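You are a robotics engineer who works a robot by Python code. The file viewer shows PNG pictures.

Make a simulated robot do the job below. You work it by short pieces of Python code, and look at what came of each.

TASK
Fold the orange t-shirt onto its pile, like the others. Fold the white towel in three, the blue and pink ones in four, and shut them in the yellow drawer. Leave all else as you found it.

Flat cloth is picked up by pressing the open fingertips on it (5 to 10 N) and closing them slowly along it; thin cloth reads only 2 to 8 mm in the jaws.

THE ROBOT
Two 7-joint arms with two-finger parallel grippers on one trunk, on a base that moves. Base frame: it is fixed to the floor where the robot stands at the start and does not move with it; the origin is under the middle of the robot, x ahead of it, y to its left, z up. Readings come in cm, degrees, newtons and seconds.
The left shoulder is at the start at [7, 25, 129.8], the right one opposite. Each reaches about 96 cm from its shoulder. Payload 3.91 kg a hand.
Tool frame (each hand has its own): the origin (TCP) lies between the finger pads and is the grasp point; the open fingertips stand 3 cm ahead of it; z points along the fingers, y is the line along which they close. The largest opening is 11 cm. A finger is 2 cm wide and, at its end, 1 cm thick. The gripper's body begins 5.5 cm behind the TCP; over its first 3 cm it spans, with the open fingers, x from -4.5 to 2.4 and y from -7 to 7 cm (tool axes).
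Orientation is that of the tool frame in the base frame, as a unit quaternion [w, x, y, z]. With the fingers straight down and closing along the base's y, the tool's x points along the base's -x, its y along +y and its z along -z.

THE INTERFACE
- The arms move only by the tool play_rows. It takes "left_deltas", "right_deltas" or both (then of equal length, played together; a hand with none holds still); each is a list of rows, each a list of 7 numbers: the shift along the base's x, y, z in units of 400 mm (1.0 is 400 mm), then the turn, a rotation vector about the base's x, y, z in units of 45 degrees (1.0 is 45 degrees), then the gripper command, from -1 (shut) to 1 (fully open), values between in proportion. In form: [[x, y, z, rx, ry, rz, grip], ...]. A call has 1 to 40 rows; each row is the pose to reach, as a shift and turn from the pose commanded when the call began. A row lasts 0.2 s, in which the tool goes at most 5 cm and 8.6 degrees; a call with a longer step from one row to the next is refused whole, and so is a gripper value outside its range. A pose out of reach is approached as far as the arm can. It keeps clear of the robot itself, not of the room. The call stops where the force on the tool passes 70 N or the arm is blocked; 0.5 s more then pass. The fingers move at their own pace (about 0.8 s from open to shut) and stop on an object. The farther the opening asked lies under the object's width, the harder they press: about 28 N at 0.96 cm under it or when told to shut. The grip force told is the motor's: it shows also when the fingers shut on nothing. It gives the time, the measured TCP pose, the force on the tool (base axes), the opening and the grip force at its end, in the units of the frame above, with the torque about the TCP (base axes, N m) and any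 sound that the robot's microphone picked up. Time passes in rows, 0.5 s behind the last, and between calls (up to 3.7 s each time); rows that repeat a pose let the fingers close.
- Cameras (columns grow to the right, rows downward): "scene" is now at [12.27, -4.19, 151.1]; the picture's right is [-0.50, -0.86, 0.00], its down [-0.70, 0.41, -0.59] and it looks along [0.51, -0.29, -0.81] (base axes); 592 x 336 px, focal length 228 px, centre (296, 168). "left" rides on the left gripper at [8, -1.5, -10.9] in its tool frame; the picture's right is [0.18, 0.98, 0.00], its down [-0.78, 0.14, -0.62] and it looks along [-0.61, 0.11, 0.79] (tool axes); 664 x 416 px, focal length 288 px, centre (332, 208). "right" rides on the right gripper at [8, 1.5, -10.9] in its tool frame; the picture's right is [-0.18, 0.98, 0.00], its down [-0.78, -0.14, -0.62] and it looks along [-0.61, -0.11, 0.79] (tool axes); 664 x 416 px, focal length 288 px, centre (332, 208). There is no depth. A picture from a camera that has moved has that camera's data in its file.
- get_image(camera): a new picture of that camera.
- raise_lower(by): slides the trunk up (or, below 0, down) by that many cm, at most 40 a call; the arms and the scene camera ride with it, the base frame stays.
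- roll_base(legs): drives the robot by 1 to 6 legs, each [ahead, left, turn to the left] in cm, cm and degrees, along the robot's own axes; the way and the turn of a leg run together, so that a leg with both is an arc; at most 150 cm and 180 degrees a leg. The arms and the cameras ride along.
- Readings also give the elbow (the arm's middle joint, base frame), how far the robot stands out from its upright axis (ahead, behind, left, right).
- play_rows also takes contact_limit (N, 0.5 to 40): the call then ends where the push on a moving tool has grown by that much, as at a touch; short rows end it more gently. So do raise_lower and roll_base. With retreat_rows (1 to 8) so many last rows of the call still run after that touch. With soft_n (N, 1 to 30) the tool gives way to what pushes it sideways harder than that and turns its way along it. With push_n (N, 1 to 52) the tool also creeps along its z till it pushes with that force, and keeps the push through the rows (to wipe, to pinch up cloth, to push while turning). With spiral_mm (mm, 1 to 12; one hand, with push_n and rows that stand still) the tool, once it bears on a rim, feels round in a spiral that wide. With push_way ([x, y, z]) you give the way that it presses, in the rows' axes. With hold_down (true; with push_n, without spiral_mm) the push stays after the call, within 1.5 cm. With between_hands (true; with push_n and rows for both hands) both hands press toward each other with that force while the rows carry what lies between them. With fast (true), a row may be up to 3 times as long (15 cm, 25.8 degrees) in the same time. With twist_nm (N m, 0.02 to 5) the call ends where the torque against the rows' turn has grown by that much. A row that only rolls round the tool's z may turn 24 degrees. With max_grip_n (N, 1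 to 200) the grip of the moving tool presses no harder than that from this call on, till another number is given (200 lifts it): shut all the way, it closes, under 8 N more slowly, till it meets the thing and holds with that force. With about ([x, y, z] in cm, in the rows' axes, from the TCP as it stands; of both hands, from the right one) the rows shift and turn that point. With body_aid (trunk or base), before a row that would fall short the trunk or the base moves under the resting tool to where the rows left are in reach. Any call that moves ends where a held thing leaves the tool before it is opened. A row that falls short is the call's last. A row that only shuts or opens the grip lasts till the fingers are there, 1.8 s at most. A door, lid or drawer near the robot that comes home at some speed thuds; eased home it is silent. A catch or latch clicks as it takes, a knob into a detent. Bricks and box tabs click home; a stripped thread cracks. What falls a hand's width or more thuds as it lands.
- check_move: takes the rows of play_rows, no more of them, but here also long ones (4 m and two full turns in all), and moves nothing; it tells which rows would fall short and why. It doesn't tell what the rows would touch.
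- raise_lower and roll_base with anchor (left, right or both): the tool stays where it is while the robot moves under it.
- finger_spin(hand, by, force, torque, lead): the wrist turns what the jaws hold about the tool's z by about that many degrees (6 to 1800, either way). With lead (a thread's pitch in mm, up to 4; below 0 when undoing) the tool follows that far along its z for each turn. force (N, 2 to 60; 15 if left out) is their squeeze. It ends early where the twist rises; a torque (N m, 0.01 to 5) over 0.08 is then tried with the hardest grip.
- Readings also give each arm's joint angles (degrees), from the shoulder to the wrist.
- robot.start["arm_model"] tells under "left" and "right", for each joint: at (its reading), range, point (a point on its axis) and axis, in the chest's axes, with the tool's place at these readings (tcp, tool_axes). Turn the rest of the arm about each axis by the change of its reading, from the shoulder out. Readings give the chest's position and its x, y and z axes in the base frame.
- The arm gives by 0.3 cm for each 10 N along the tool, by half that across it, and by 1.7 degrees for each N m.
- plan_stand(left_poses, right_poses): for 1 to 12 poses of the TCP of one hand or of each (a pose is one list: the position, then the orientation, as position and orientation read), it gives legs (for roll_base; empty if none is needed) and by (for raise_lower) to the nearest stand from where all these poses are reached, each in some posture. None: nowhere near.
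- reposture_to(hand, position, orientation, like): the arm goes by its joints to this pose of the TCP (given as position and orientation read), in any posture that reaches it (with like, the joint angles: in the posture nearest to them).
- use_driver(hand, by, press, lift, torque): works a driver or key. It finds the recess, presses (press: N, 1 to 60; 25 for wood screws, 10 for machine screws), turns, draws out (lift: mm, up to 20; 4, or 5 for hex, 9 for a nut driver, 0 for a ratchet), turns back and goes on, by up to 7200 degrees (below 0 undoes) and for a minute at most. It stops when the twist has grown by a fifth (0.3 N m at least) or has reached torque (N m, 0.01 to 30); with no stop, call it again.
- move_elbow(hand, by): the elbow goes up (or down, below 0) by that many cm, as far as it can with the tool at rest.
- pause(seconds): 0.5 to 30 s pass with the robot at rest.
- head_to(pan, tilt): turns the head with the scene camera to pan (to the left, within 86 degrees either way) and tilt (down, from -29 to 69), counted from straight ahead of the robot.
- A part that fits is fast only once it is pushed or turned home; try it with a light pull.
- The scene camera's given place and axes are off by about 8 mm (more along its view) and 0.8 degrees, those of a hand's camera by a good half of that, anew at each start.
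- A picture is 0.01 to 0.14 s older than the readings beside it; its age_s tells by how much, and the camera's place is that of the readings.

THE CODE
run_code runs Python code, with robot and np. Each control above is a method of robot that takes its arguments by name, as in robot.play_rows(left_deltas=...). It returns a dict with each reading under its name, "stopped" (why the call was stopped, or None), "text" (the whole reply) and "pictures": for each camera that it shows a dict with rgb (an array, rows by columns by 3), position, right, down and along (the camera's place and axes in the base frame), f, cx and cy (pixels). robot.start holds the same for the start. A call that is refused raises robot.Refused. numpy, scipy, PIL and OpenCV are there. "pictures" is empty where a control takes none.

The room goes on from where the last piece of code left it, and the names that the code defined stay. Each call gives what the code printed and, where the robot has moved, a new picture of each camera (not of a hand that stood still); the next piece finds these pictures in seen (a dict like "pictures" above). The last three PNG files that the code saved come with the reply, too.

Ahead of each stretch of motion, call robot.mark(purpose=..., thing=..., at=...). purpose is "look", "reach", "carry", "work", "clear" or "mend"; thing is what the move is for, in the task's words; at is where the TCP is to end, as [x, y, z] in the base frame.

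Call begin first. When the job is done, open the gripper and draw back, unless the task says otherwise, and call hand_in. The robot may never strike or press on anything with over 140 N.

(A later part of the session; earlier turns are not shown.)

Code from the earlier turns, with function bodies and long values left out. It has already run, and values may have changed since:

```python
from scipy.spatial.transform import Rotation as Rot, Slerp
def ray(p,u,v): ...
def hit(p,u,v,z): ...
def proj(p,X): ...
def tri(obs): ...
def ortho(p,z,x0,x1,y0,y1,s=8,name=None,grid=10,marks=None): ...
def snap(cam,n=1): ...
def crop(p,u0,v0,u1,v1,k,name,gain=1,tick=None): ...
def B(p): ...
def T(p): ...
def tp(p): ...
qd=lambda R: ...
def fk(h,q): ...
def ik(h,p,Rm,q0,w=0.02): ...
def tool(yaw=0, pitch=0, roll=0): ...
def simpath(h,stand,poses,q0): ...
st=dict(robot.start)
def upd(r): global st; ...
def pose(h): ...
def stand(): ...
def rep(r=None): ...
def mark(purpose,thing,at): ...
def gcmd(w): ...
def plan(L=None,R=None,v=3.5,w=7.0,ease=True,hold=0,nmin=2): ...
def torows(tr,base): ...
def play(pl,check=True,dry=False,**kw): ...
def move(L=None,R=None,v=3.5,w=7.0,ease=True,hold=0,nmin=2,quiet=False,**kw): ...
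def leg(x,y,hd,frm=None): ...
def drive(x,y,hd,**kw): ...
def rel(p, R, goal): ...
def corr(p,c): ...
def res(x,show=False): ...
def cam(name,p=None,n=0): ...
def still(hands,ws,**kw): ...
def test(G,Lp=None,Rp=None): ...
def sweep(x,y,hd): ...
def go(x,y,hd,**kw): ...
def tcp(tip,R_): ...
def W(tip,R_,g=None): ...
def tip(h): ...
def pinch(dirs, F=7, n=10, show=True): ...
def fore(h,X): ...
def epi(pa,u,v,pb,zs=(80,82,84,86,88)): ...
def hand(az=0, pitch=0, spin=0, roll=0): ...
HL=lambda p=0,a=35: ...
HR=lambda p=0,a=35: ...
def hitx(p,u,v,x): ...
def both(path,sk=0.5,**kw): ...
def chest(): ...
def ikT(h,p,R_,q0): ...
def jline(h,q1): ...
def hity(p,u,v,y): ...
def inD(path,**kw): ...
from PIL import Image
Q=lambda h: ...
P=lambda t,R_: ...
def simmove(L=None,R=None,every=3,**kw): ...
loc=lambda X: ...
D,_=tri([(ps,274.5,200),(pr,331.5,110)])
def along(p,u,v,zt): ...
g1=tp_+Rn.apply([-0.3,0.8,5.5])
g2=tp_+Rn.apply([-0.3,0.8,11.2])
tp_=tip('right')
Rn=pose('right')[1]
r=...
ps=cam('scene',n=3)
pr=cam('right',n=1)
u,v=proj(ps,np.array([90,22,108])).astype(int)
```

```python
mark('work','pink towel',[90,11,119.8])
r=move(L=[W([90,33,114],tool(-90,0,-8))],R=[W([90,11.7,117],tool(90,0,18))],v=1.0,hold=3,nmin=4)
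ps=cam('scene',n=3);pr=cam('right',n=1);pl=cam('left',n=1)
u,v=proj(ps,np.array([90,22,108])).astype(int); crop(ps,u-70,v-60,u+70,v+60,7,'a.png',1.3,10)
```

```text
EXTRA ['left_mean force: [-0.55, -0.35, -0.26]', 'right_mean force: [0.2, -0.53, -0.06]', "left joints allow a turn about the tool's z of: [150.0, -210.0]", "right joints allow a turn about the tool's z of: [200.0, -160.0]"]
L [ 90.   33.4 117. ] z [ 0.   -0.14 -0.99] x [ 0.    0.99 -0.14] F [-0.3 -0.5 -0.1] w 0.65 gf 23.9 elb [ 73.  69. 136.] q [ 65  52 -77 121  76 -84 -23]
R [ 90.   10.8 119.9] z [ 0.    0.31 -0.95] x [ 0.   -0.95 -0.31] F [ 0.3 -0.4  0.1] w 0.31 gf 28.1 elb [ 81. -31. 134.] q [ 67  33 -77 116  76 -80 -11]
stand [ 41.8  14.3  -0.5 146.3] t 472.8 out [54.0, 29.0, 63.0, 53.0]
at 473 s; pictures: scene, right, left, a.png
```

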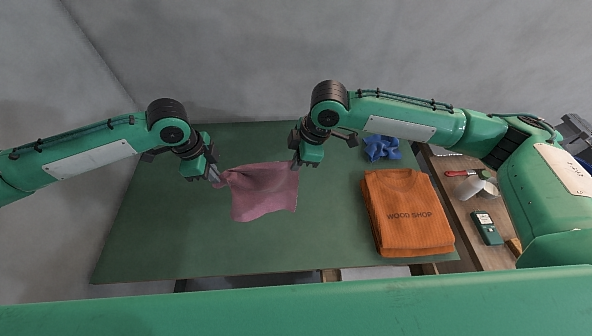

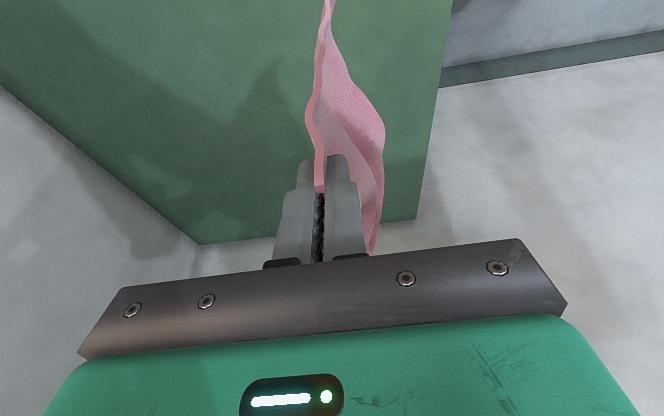

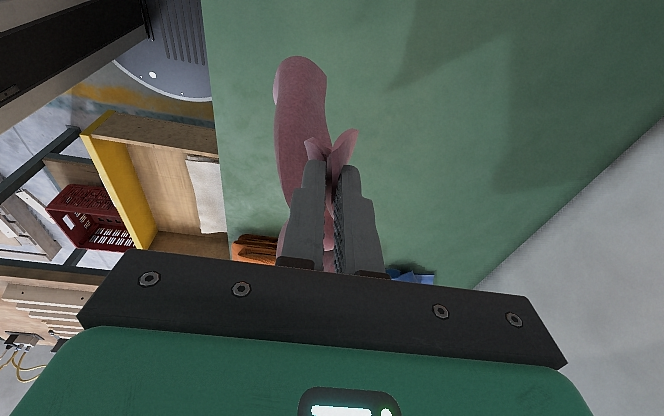

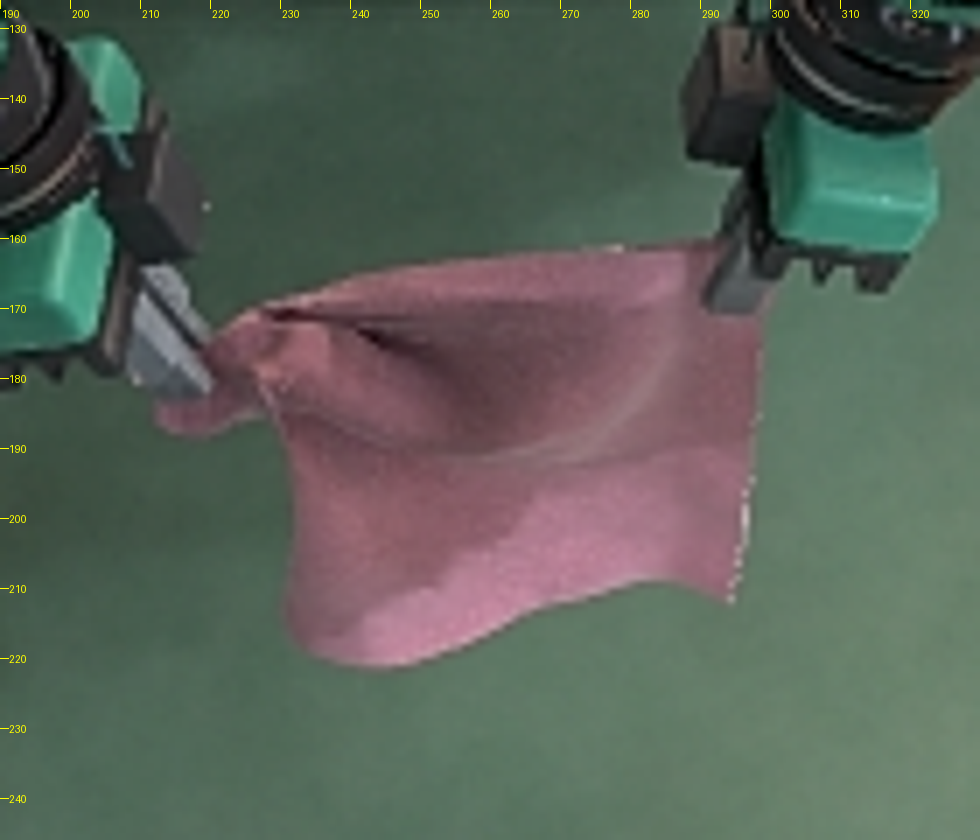

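```python
Lw=hand(-92,85,0)
simmove(L=[W([90,33.5,114.5],tool(-90,0,-8),3.5),W([90,37,118],tool(-90,0,-15),4),W([88,40,110],hand(-90,55,0),4.5),W([86,38,105],Lw,4.5)],R=[W([90,12.5,117],tool(90,0,18)),W([90,13,119],tool(90,0,15)),W([91,14,123],hand(20,10,105)),W([92,15,126],hand(20,20,125))])
```

```text
left 0 [ 90.  33. 117.] err 0.0 [ 65.  51. -77. 119.  76. -84. -24.] elb [ 73.  69. 135.]
left 3 [ 90.  38. 121.] err 0.0 [ 64.  61. -72. 120.  87. -78. -34.] elb [ 68.  73. 138.]
left 6 [ 89.  41. 117.] err 0.0 [ 52.  71. -69. 115. 104. -58. -58.] elb [ 61.  76. 138.]
left 9 [ 88.  42. 111.] err 0.0 [ 36.  71. -64. 104. 132. -51. -91.] elb [ 58.  76. 135.]
left 12 [ 87.  42. 107.] err 0.0 [  23.   63.  -58.   92.  152.  -61. -115.] elb [ 58.  74. 129.]
left 14 [ 86.  41. 105.] err 0.0 [  21.   59.  -56.   87.  156.  -66. -120.] elb [ 58.  73. 126.]
right 0 [ 90.  11. 120.] err 0.0 [ 67.  32. -77. 114.  76. -80. -12.] elb [ 80. -30. 133.]
right 3 [ 90.  12. 122.] err 0.0 [ 71.  29. -78. 113.  78. -85. -10.] elb [ 82. -28. 135.]
right 6 [ 90.  13. 124.] err 0.0 [ 77.  25. -81. 113.  77. -90. -24.] elb [ 84. -26. 138.]
right 9 [ 91.  14. 126.] err 0.0 [ 82.  22. -84. 114.  74. -92. -37.] elb [ 86. -24. 141.]
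right 12 [ 91.  14. 128.] err 0.0 [ 84.  22. -84. 117.  70. -90. -48.] elb [ 86. -24. 143.]
right 14 [ 91.  15. 129.] err 0.0 [ 85.  23. -85. 118.  69. -89. -52.] elb [ 86. -24. 144.]
at 473 s; pictures: none, as the robot has not moved
```

```python
mark('mend','pink towel',[86,37,105])
r=move(L=[W([90,33.3,114.5],tool(-90,0,-8),3.5),W([90,36,117.5],tool(-90,0,-15),4),W([88,36,111],hand(-90,55,0),4.5),W([86,34,105],Lw,4.5)],R=[W([90,11.5,117],tool(90,0,18)),W([90,10,119],tool(90,0,15)),W([91,10,123],hand(20,10,105)),W([92,11,126],hand(20,20,125))],w=6.5,hold=5)
ps=cam('scene',n=3);pr=cam('right',n=1);pl=cam('left',n=2)
u,v=proj(ps,np.array([92,11,110])).astype(int); crop(ps,u-55,v-55,u+55,v+50,9,'a.png',1.3,5)
u,v=proj(pl,np.array([92,11,106])).astype(int);print(u,v); crop(pl,max(u-130,0),max(v-130,0),u+130,v+130,3.8,'b.png',1.3,10)
```

```text
EXTRA ['left_mean force: [1.09, 1.01, -0.11]', 'right_mean force: [0.24, -0.69, -0.38]', "left joints allow a turn about the tool's z of: [80.0, -290.0]", "right joints allow a turn about the tool's z of: [240.0, -120.0]"]
L [ 86.   37.1 105.3] z [-0.03 -1.   -0.08] x [ 0.    0.08 -1.  ] F [0.9 1.1 0. ] w 4.39 gf 0.0 elb [ 57.  71. 124.] q [  15   55  -50   92  150  -62 -115]
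R [ 91.   10.6 128.8] z [ 0.33  0.11 -0.94] x [ 0.78 -0.59  0.2 ] F [ 0.1 -0.7 -0.2] w 0.31 gf 28.2 elb [ 85. -29. 143.] q [ 84  29 -84 123  68 -90 -52]
stand [ 41.8  14.3  -0.5 146.3] t 478.3 out [53.0, 29.0, 66.0, 50.0]
381 109
at 479 s; pictures: scene, right, left, a.png, b.png
```

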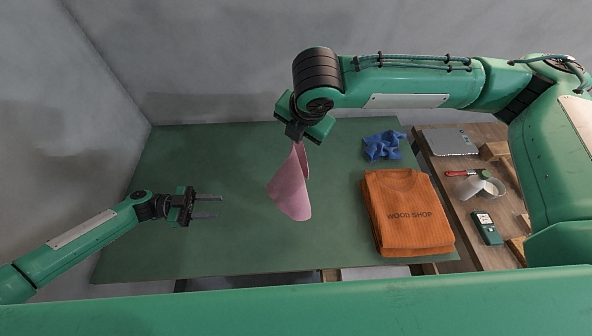

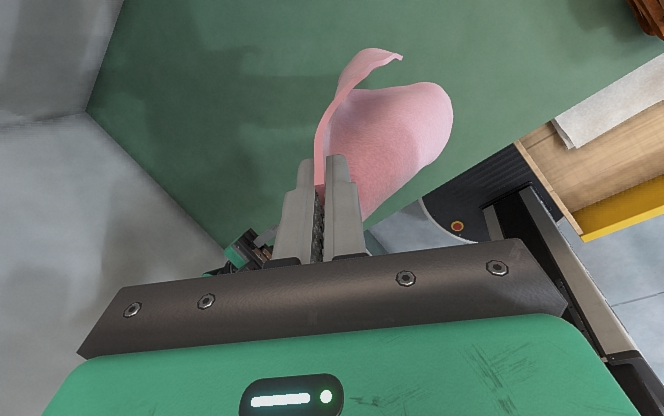

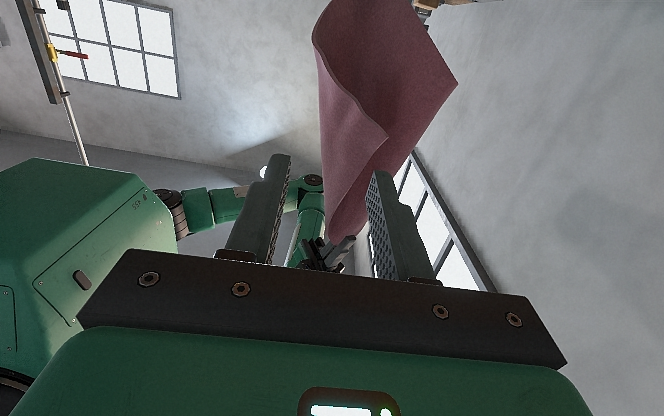

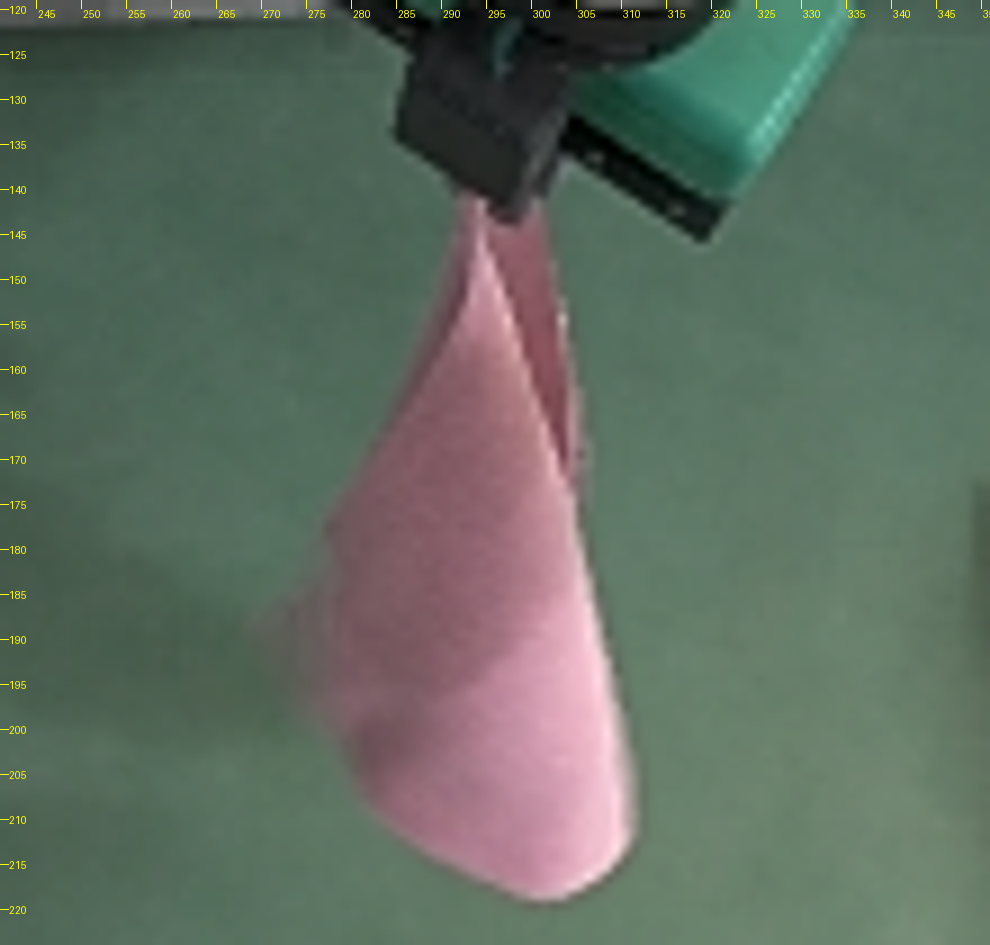

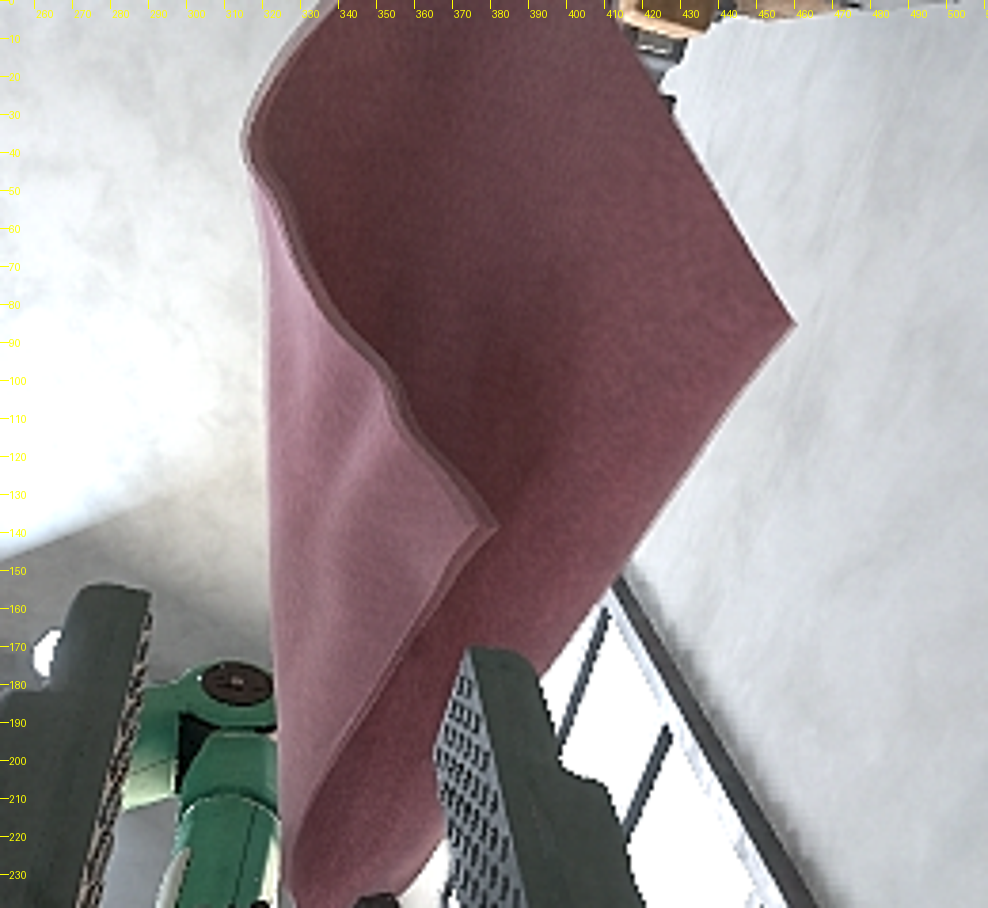

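```python
A,e=tri([(ps,268,189),(pl,380,138)]);print('A',A.round(1),e)
C,e=tri([(pr,403,57),(pl,460,85)]);print('C',C.round(1),e, np.linalg.norm(C-tip('right')),np.linalg.norm(A-tip('right')))
for nm,(u,v) in dict(b1=(352,97),b2=(335,78),b3=(316,40),u1=(356,172),u2=(335,205)).items():
    print(nm,[(hity(pl,u,v,y).round(1).tolist(),proj(ps,hity(pl,u,v,y)).round(0).tolist()) for y in (10,13,15,17,19)])
```

```text
A [ 90.3  20.1 106.4] [array([-0.7, -1.8]), array([-4.2, -4.3])]
C [ 97.9   8.  101.5] [array([-26. , -12.9]), array([-26. ,  -8.9])] 25.408587047709098 21.696944692211094
b1 [([88.1, 10.0, 105.4], [301.0, 193.0]), ([87.9, 13.0, 104.8], [291.0, 195.0]), ([87.7, 15.0, 104.4], [285.0, 197.0]), ([87.5, 17.0, 104.0], [278.0, 198.0]), ([87.4, 19.0, 103.6], [272.0, 200.0])]
b2 [([85.6, 10.0, 103.6], [301.0, 203.0]), ([85.6, 13.0, 103.2], [292.0, 205.0]), ([85.5, 15.0, 102.9], [285.0, 206.0]), ([85.5, 17.0, 102.6], [279.0, 207.0]), ([85.5, 19.0, 102.3], [272.0, 207.0])]
b3 [([82.7, 10.0, 100.1], [302.0, 217.0]), ([82.9, 13.0, 99.9], [292.0, 217.0]), ([83.1, 15.0, 99.8], [286.0, 217.0]), ([83.2, 17.0, 99.7], [279.0, 217.0]), ([83.3, 19.0, 99.6], [273.0, 218.0])]
u1 [([90.9, 10.0, 115.4], [301.0, 167.0]), ([90.4, 13.0, 114.0], [290.0, 172.0]), ([90.1, 15.0, 113.1], [283.0, 175.0]), ([89.8, 17.0, 112.2], [276.0, 178.0]), ([89.5, 19.0, 111.3], [269.0, 181.0])]
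u2 [([88.9, 10.0, 121.6], [302.0, 159.0]), ([88.6, 13.0, 119.7], [290.0, 165.0]), ([88.4, 15.0, 118.4], [282.0, 169.0]), ([88.2, 17.0, 117.2], [275.0, 173.0]), ([88.0, 19.0, 116.0], [267.0, 177.0])]
at 479 s; pictures: none, as the robot has not moved
```

```python
def frame(zdir,n,xhint):
    z=np.array(zdir,float); z/=np.linalg.norm(z); y=np.array(n,float); y-=z*(y@z); y/=np.linalg.norm(y); x=np.cross(y,z)
    if x@np.array(xhint)<0: x,y=-x,-y
    return Rot.from_matrix(np.stack([x,y,z],1))
Rg=frame([-0.5,-0.84,-0.1],[-0.82,0.52,0.15],[0,0,-1]); print(Rg.as_matrix().round(2))
A=np.array([90.2,20.1,106.5]); dz=Rg.apply([0,0,1]); pre=A+Rg.apply([-0.8,0,-5.5])
simmove(L=[W(pre,Rg),W(A+3*dz,Rg)])
```

```text
[[-0.08  0.86 -0.51]
 [ 0.16 -0.49 -0.85]
 [-0.98 -0.15 -0.1 ]]
left 0 [ 87.  37. 106.] err 0.0 [  19.   53.  -51.   89.  148.  -65. -113.] elb [ 58.  70. 123.]
left 3 [ 94.  31. 108.] err 0.0 [  38.   40.  -59.   73.  141.  -82. -101.] elb [ 69.  64. 122.]
left 6 [ 93.  23. 107.] err 0.0 [ 41.  31. -64.  70. 138. -84. -97.] elb [ 73.  58. 120.]
left 8 [ 90.  20. 106.] err 0.0 [ 39.  31. -65.  74. 137. -80. -96.] elb [ 72.  58. 119.]
at 479 s; pictures: none, as the robot has not moved
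```

```python
mark('reach','pink towel',tcp(pre,Rg))
r=move(L=[W(pre,Rg,4.5)],hold=2)
ps=cam('scene',n=3);pl=cam('left',n=2)
u,v=proj(ps,A).astype(int); crop(ps,u-45,v-45,u+45,v+40,11,'a.png',1.5,5)
print(proj(pl,A),proj(ps,A)); crop(pl,200,10,460,270,3.8,'b.png',1.4,10)
```

```text
EXTRA ['left_mean force: [2.79, 1.57, -0.99]', 'right_mean force: [-0.08, -0.35, -0.29]', "left joints allow a turn about the tool's z of: [80.0, -280.0]"]
L [ 94.6  27.2 108.1] z [-0.51 -0.85 -0.1 ] x [-0.08  0.17 -0.98] F [ 2.3  2.  -1.2] w 4.39 gf 0.1 elb [ 72.  60. 121.] q [ 40  33 -58  69 136 -90 -96]
R [ 91.   10.6 128.8] z [ 0.33  0.11 -0.94] x [ 0.78 -0.59  0.2 ] F [-0.1 -0.3 -0.2] w 0.31 gf 27.9 elb [ 85. -28. 143.] q [ 84  29 -84 124  68 -90 -52]
stand [ 41.8  14.3  -0.5 146.4] t 480.7 out [68.0, 29.0, 54.0, 50.0]
[331.59422103 125.14691603] [266.97442006 187.75848569]
at 481 s; pictures: scene, left, a.png, b.png
```

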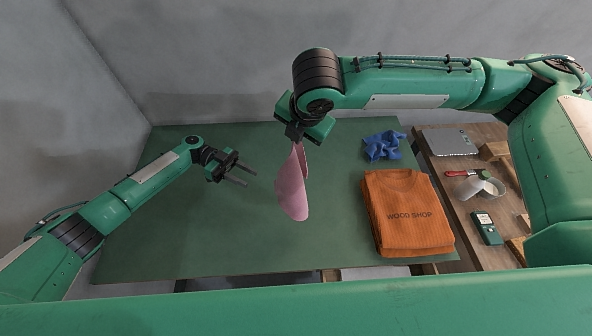

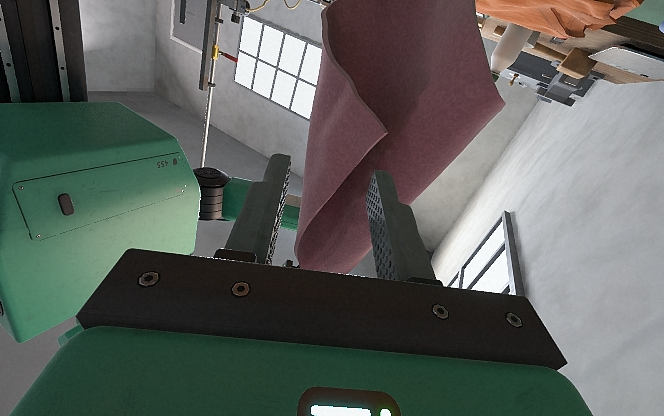

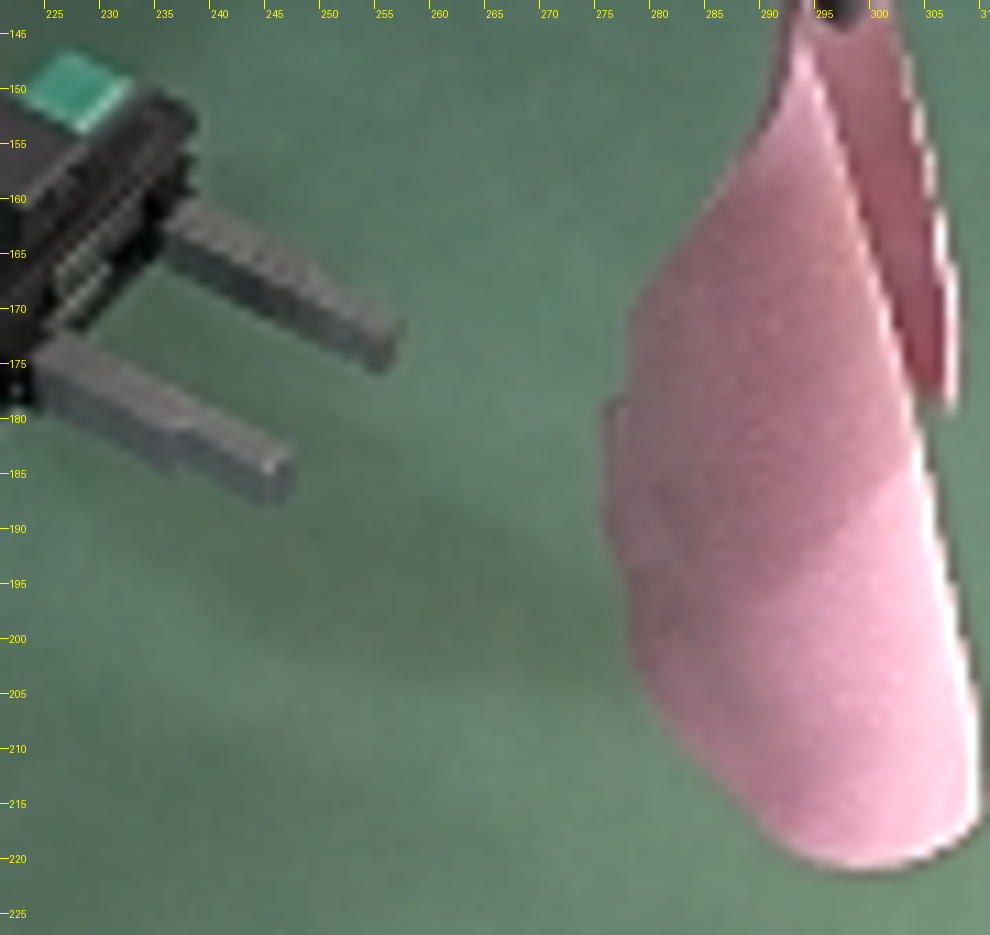

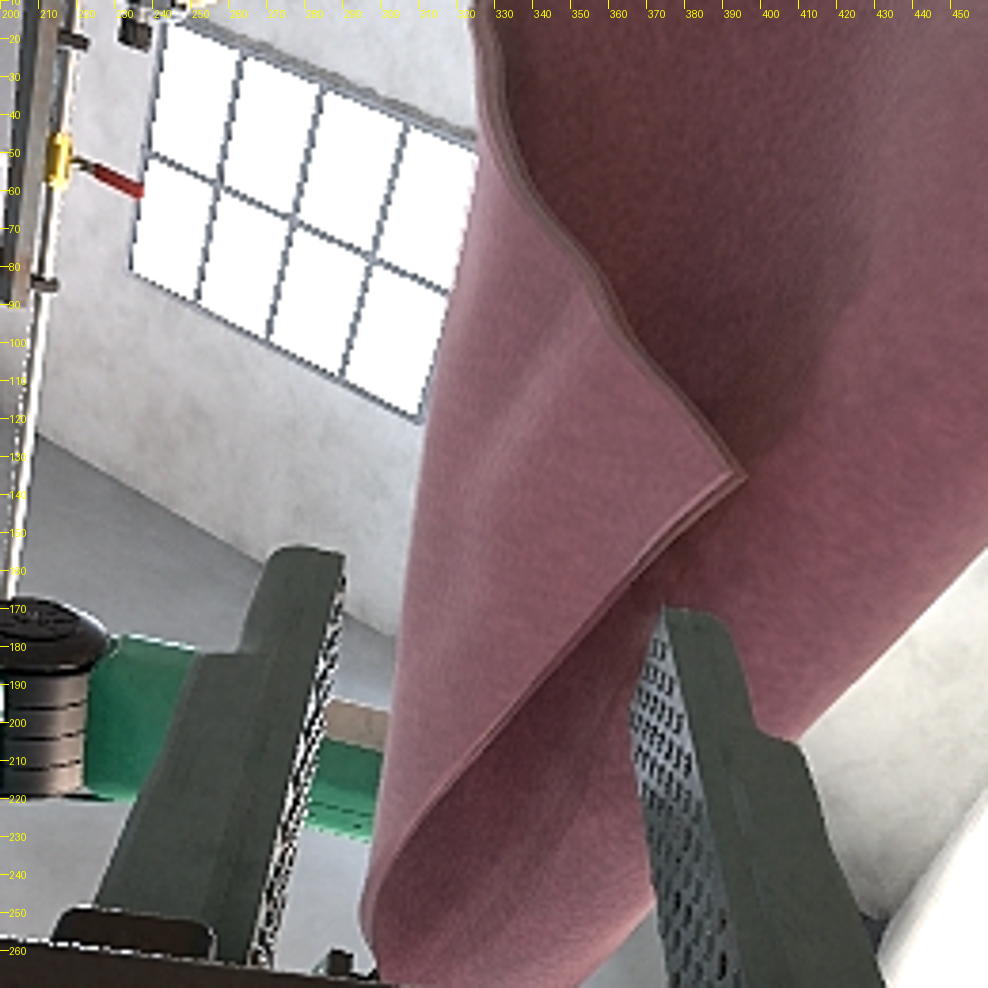

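```python
ims=[]
for i in range(6):
    p=cam('left',n=1); ims.append(p['rgb'][60:200,290:450])
    for k in range(1): robot.get_image(camera='scene')
Image.fromarray(np.vstack([np.hstack(ims[:3]),np.hstack(ims[3:])]).clip(0,255).astype(np.uint8)).resize((1200,700)).save('c.png')
ps=cam('scene',n=3);pl=cam('left',n=2)
crop(ps,235,145,325,230,11,'a.png',1.5,5)
crop(pl,230,10,490,270,3.8,'b.png',1.4,10)
```

```text
at 483 s; pictures: c.png, a.png, b.png
```

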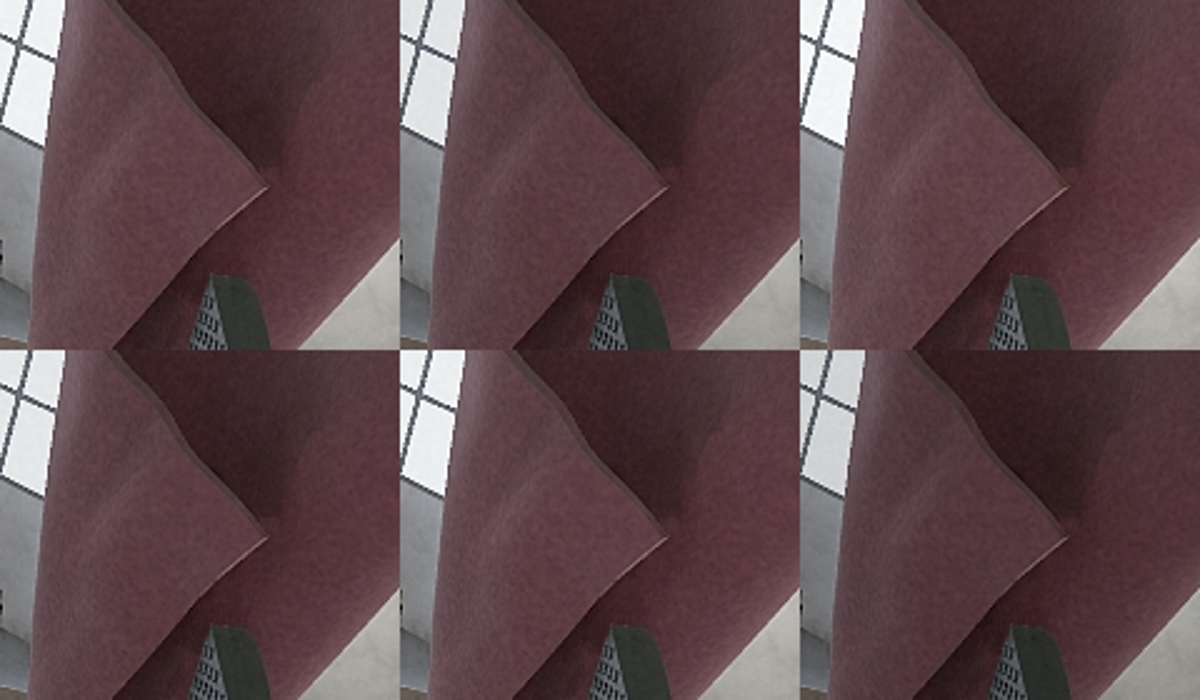

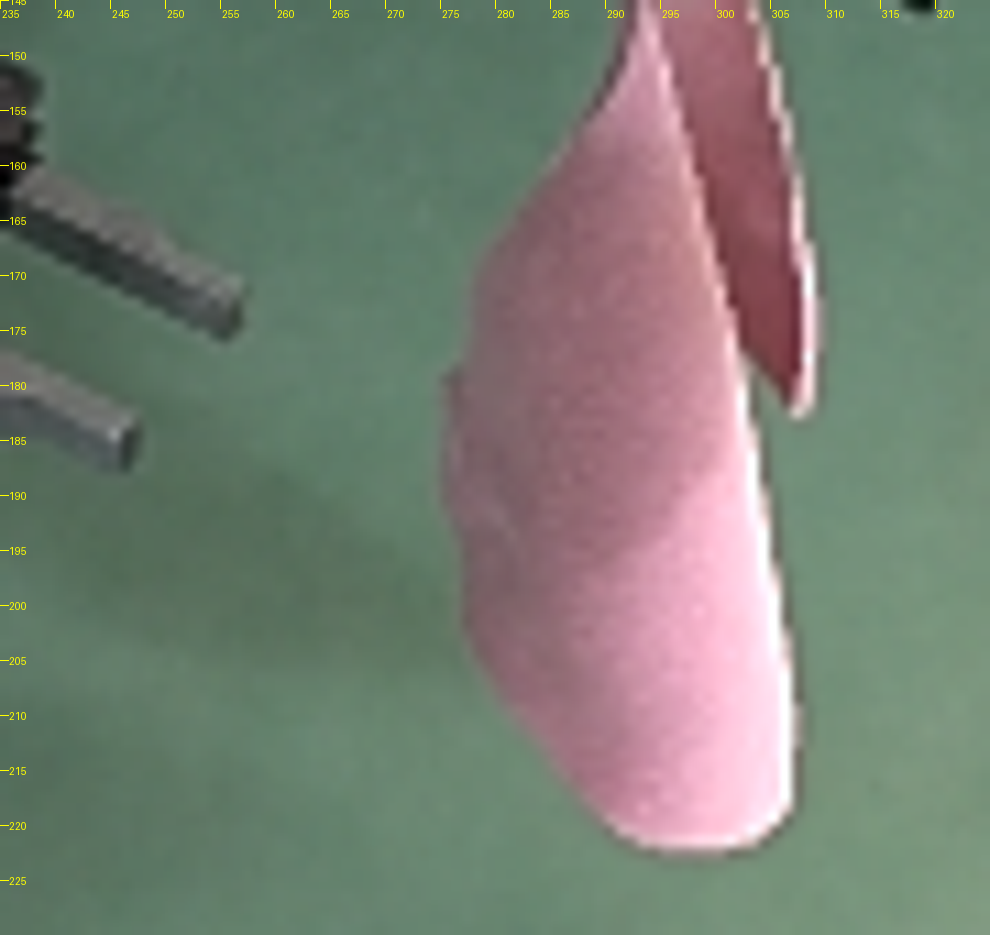

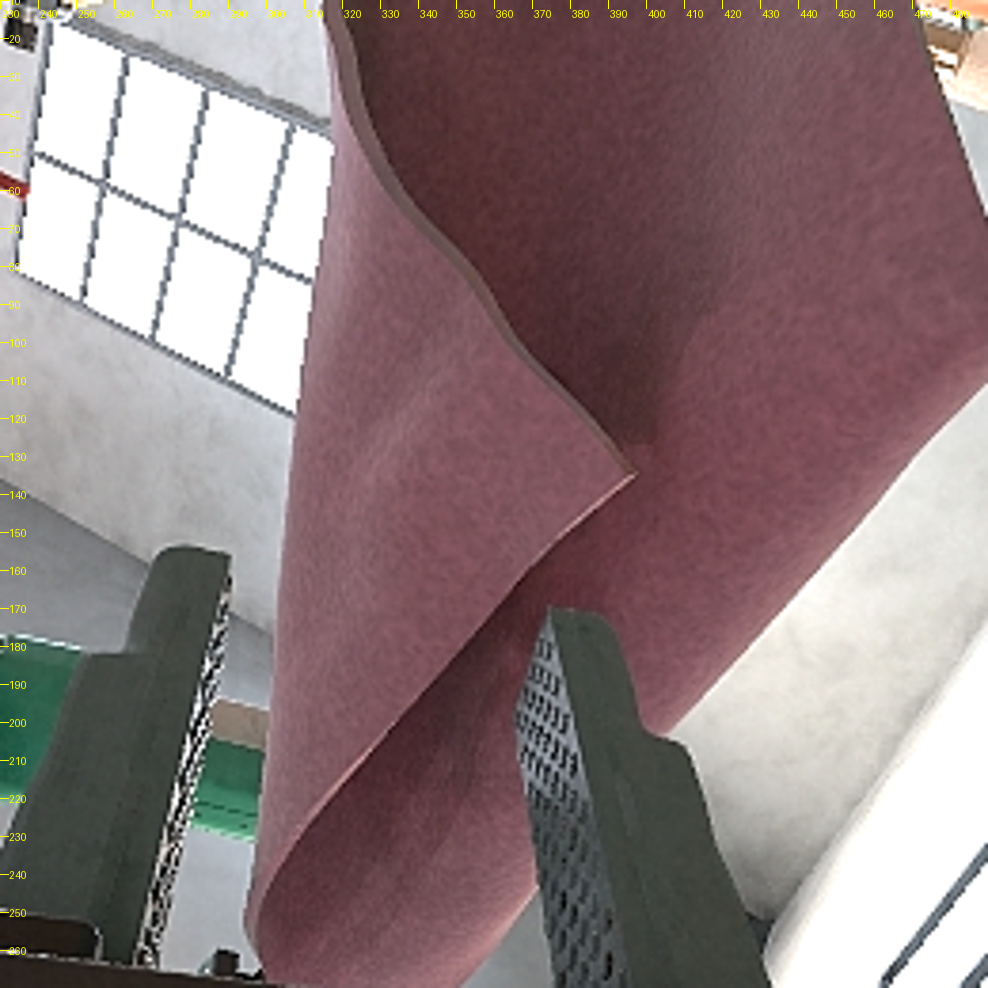

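```python
A,e=tri([(ps,276,179),(pl,396.5,135)]);print('A',A.round(1),e)
for nm,(u,v) in dict(b1=(357,88),b2=(333,59),u1=(365,163),u2=(330,204)).items():
    print(nm,[(hity(pl,u,v,y).round(1).tolist(),proj(ps,hity(pl,u,v,y)).round(0).tolist()) for y in (14,15,16,17,18)])
print(tip('right'))
```

```text
A [ 93.8  17.4 105.8] [array([ 0. , -0.5]), array([-1.3, -2. ])]
b1 [([88.6, 14.0, 104.6], [288.0, 194.0]), ([89.0, 15.0, 104.4], [284.0, 194.0]), ([89.4, 16.0, 104.3], [281.0, 193.0]), ([89.8, 17.0, 104.2], [278.0, 192.0]), ([90.2, 18.0, 104.0], [275.0, 191.0])]
b2 [([85.7, 14.0, 103.3], [288.0, 205.0]), ([86.2, 15.0, 103.2], [285.0, 204.0]), ([86.7, 16.0, 103.1], [282.0, 202.0]), ([87.2, 17.0, 103.0], [278.0, 201.0]), ([87.8, 18.0, 103.0], [275.0, 200.0])]
u1 [([91.7, 14.0, 109.9], [287.0, 176.0]), ([92.0, 15.0, 109.6], [283.0, 176.0]), ([92.3, 16.0, 109.2], [280.0, 176.0]), ([92.5, 17.0, 108.9], [277.0, 177.0]), ([92.8, 18.0, 108.5], [273.0, 177.0])]
u2 [([90.1, 14.0, 115.4], [286.0, 171.0]), ([90.4, 15.0, 114.8], [282.0, 171.0]), ([90.8, 16.0, 114.3], [279.0, 171.0]), ([91.1, 17.0, 113.7], [275.0, 172.0]), ([91.4, 18.0, 113.1], [272.0, 172.0])]
[ 91.95972013  10.90394316 126.01466402]
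at 483 s; pictures: none, as the robot has not moved
```

```python
Z=Rot.from_euler('z',65,degrees=True); h0=tip('right'); Rr=Z*pose('right')[1]
A2=h0+Z.apply(A-h0); Rg=Z*frame([-0.986,-0.045,-0.06],[-0.054,0.975,0.18],[0,0,-1]); pre=A2+Rg.apply([-0.8,0,-6.5]); print(A2,pre)
mark('reach','pink towel',tcp(pre,Rg))
r=move(L=[W(pre,Rg,4.5)],R=[W(h0,Rr)],w=5.5)
```

```text
[ 86.87406247  15.2752975  105.75592241] [ 89.46117893  21.17489376 106.93558014]
EXTRA ["left joints allow a turn about the tool's z of: [90.0, -280.0]", "right joints allow a turn about the tool's z of: [300.0, -40.0]"]
L [ 90.6  23.9 107.2] z [-0.38 -0.92 -0.07] x [-0.14  0.13 -0.98] F [ 1.8  1.7 -0.8] w 4.39 gf 0.0 elb [ 68.  61. 119.] q [ 32  36 -58  81 137 -75 -93]
R [ 92.   10.  128.8] z [ 0.03  0.34 -0.94] x [0.86 0.46 0.2 ] F [ 0.6 -0.7  0.1] w 0.31 gf 27.9 elb [ 82. -32. 142.] q [  82   35  -80  116   88  -78 -130]
stand [ 41.8  14.3  -0.5 146.4] t 486.6 out [62.0, 29.0, 56.0, 54.0]
at 487 s; pictures: scene, right, left
```

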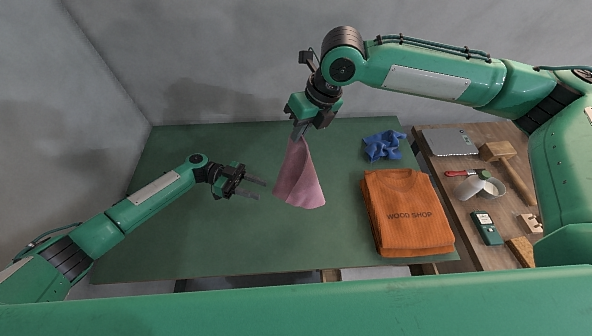

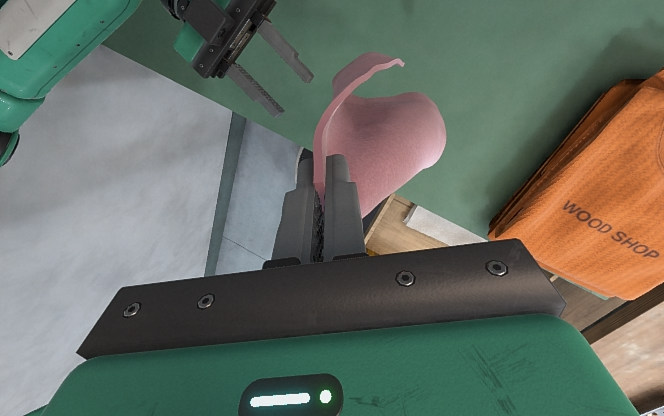

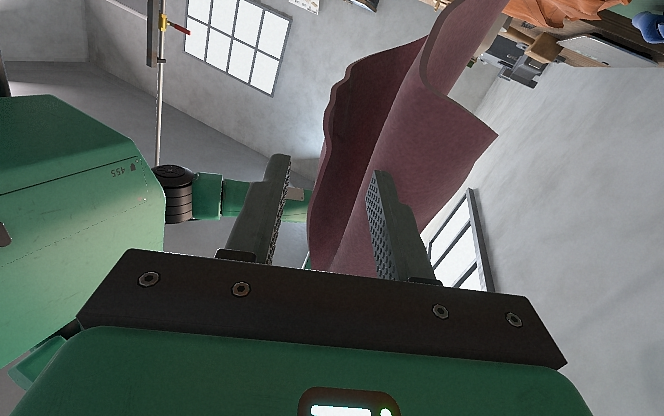

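```python
ps=cam('scene',n=3);pl=cam('left',n=2)
print(proj(pl,A2),proj(ps,A2))
crop(ps,245,150,335,235,11,'a.png',1.5,5)
crop(pl,200,10,460,270,3.8,'b.png',1.4,10)
```

```text
[333.00296918 119.40690469] [283.38843589 197.72992478]
at 488 s; pictures: a.png, b.png
```

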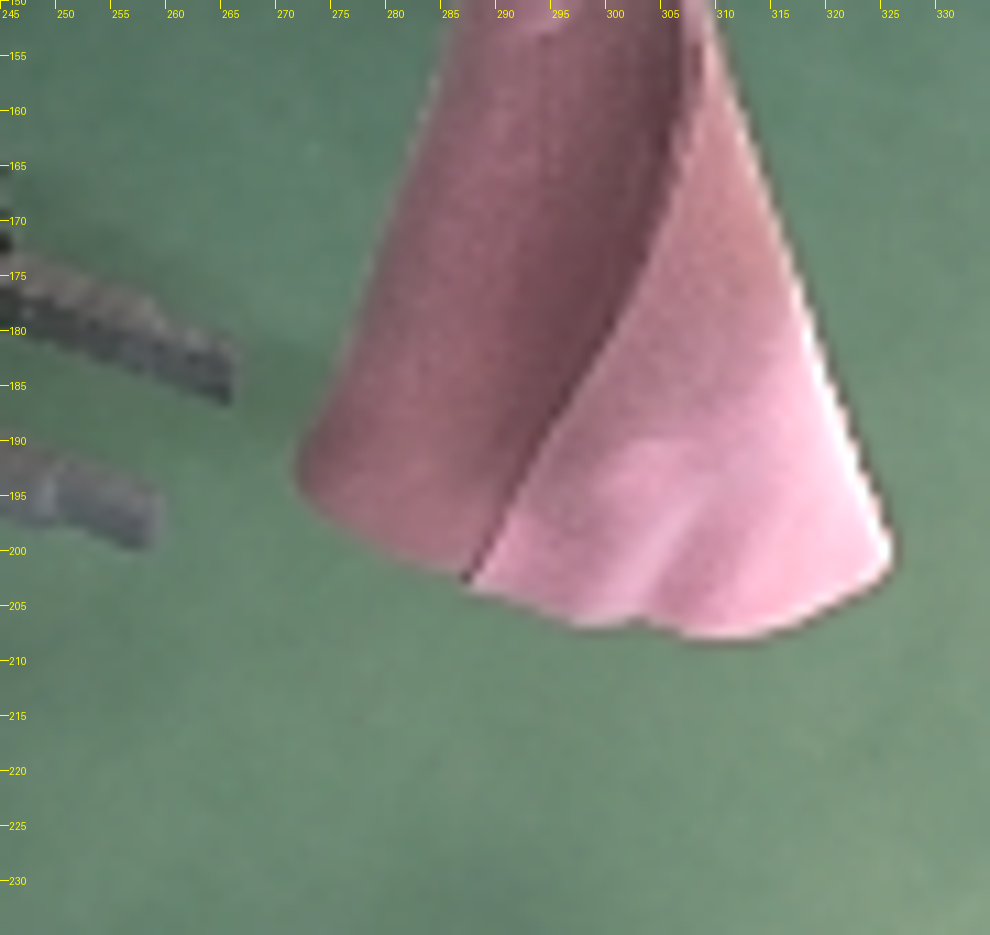

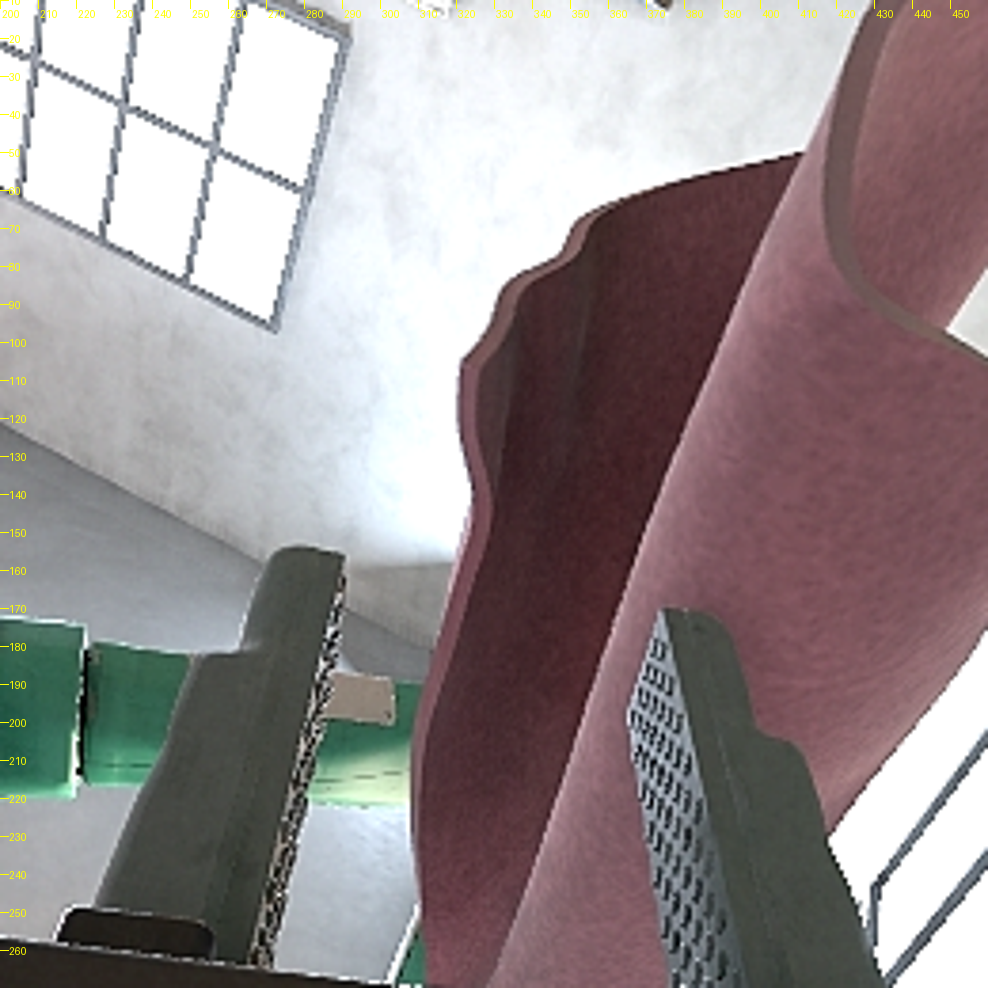

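```python
tp_=tip('left'); Rn=pose('left')[1]
A,e=tri([(ps,287.5,203),(pl,323,105)]);print('A',A.round(1),loc(A),e)
for nm,(u,v) in dict(b1=(334,86),b2=(353,68),u1=(326.5,140),u2=(318,175)).items():
    print(nm,[(loc(along(pl,u,v,zt)).tolist(),proj(ps,along(pl,u,v,zt)).round(0).tolist()) for zt in (8,9.5,11,12.5,14,16)])
```

```text
A [ 85.4  14.1 105.4] [ 1.2 -0.9  8.2] [array([ 0. , -0.4]), array([-1.1, -1.2])]
b1 [([2.6, -0.3, 8.0], [287.0, 203.0]), ([2.2, -0.2, 9.5], [292.0, 204.0]), ([1.8, -0.1, 11.0], [297.0, 205.0]), ([1.4, -0.0, 12.5], [302.0, 205.0]), ([1.0, 0.0, 14.0], [307.0, 206.0]), ([0.5, 0.1, 16.0], [314.0, 207.0])]
b2 [([4.0, 0.8, 8.0], [288.0, 203.0]), ([3.7, 0.9, 9.5], [293.0, 204.0]), ([3.4, 1.1, 11.0], [298.0, 205.0]), ([3.1, 1.2, 12.5], [303.0, 205.0]), ([2.8, 1.4, 14.0], [308.0, 206.0]), ([2.4, 1.6, 16.0], [314.0, 207.0])]
u1 [([-1.5, -0.1, 8.0], [289.0, 195.0]), ([-2.2, -0.0, 9.5], [294.0, 195.0]), ([-2.8, 0.1, 11.0], [299.0, 195.0]), ([-3.5, 0.2, 12.5], [305.0, 195.0]), ([-4.2, 0.2, 14.0], [310.0, 195.0]), ([-5.1, 0.4, 16.0], [318.0, 195.0])]
u2 [([-4.8, -0.3, 8.0], [290.0, 189.0]), ([-5.7, -0.2, 9.5], [295.0, 188.0]), ([-6.6, -0.1, 11.0], [301.0, 188.0]), ([-7.5, -0.1, 12.5], [307.0, 187.0]), ([-8.4, 0.0, 14.0], [313.0, 186.0]), ([-9.7, 0.1, 16.0], [321.0, 186.0])]
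at 488 s; pictures: none, as the robot has not moved
```

```python
g1=tp_+Rn.apply([0.0,-0.6,5.5]); g2=tp_+Rn.apply([0.0,-0.55,11.2])
mark('reach','pink towel',tcp(g2,Rn))
r=move(L=[W(g1,Rn,3.4),W(g2,Rn,3.2)],v=2.0,quiet=True)
p1=cam('left',n=1); crop(p1,200,40,460,280,4,'a.png',1.4,10)
r=still(['left'],[2,0.8,0,0]); rep(r)
p2=cam('left',n=1); crop(p2,200,40,460,280,4,'b.png',1.4,10)
```

```text
EXTRA ['left_mean force: [2.23, 1.25, -0.69]', 'right_mean force: [-0.06, -0.33, -0.23]', "left joints allow a turn about the tool's z of: [90.0, -280.0]"]
L [ 85.9  13.8 106.5] z [-0.38 -0.92 -0.06] x [-0.15  0.13 -0.98] F [ 2.   1.8 -0.8] w 0.34 gf 25.2 elb [ 68.  58. 116.] q [ 30  30 -62  87 132 -63 -90]
R [ 91.9   9.9 128.8] z [ 0.03  0.34 -0.94] x [0.86 0.46 0.2 ] F [-0.  -0.3 -0.1] w 0.31 gf 28.3 elb [ 82. -32. 143.] q [  83   36  -81  116   88  -77 -130]
stand [ 41.8  14.3  -0.5 146.3] t 492.0 out [60.0, 29.0, 52.0, 54.0]
at 492 s; pictures: scene, left, a.png, b.png
```

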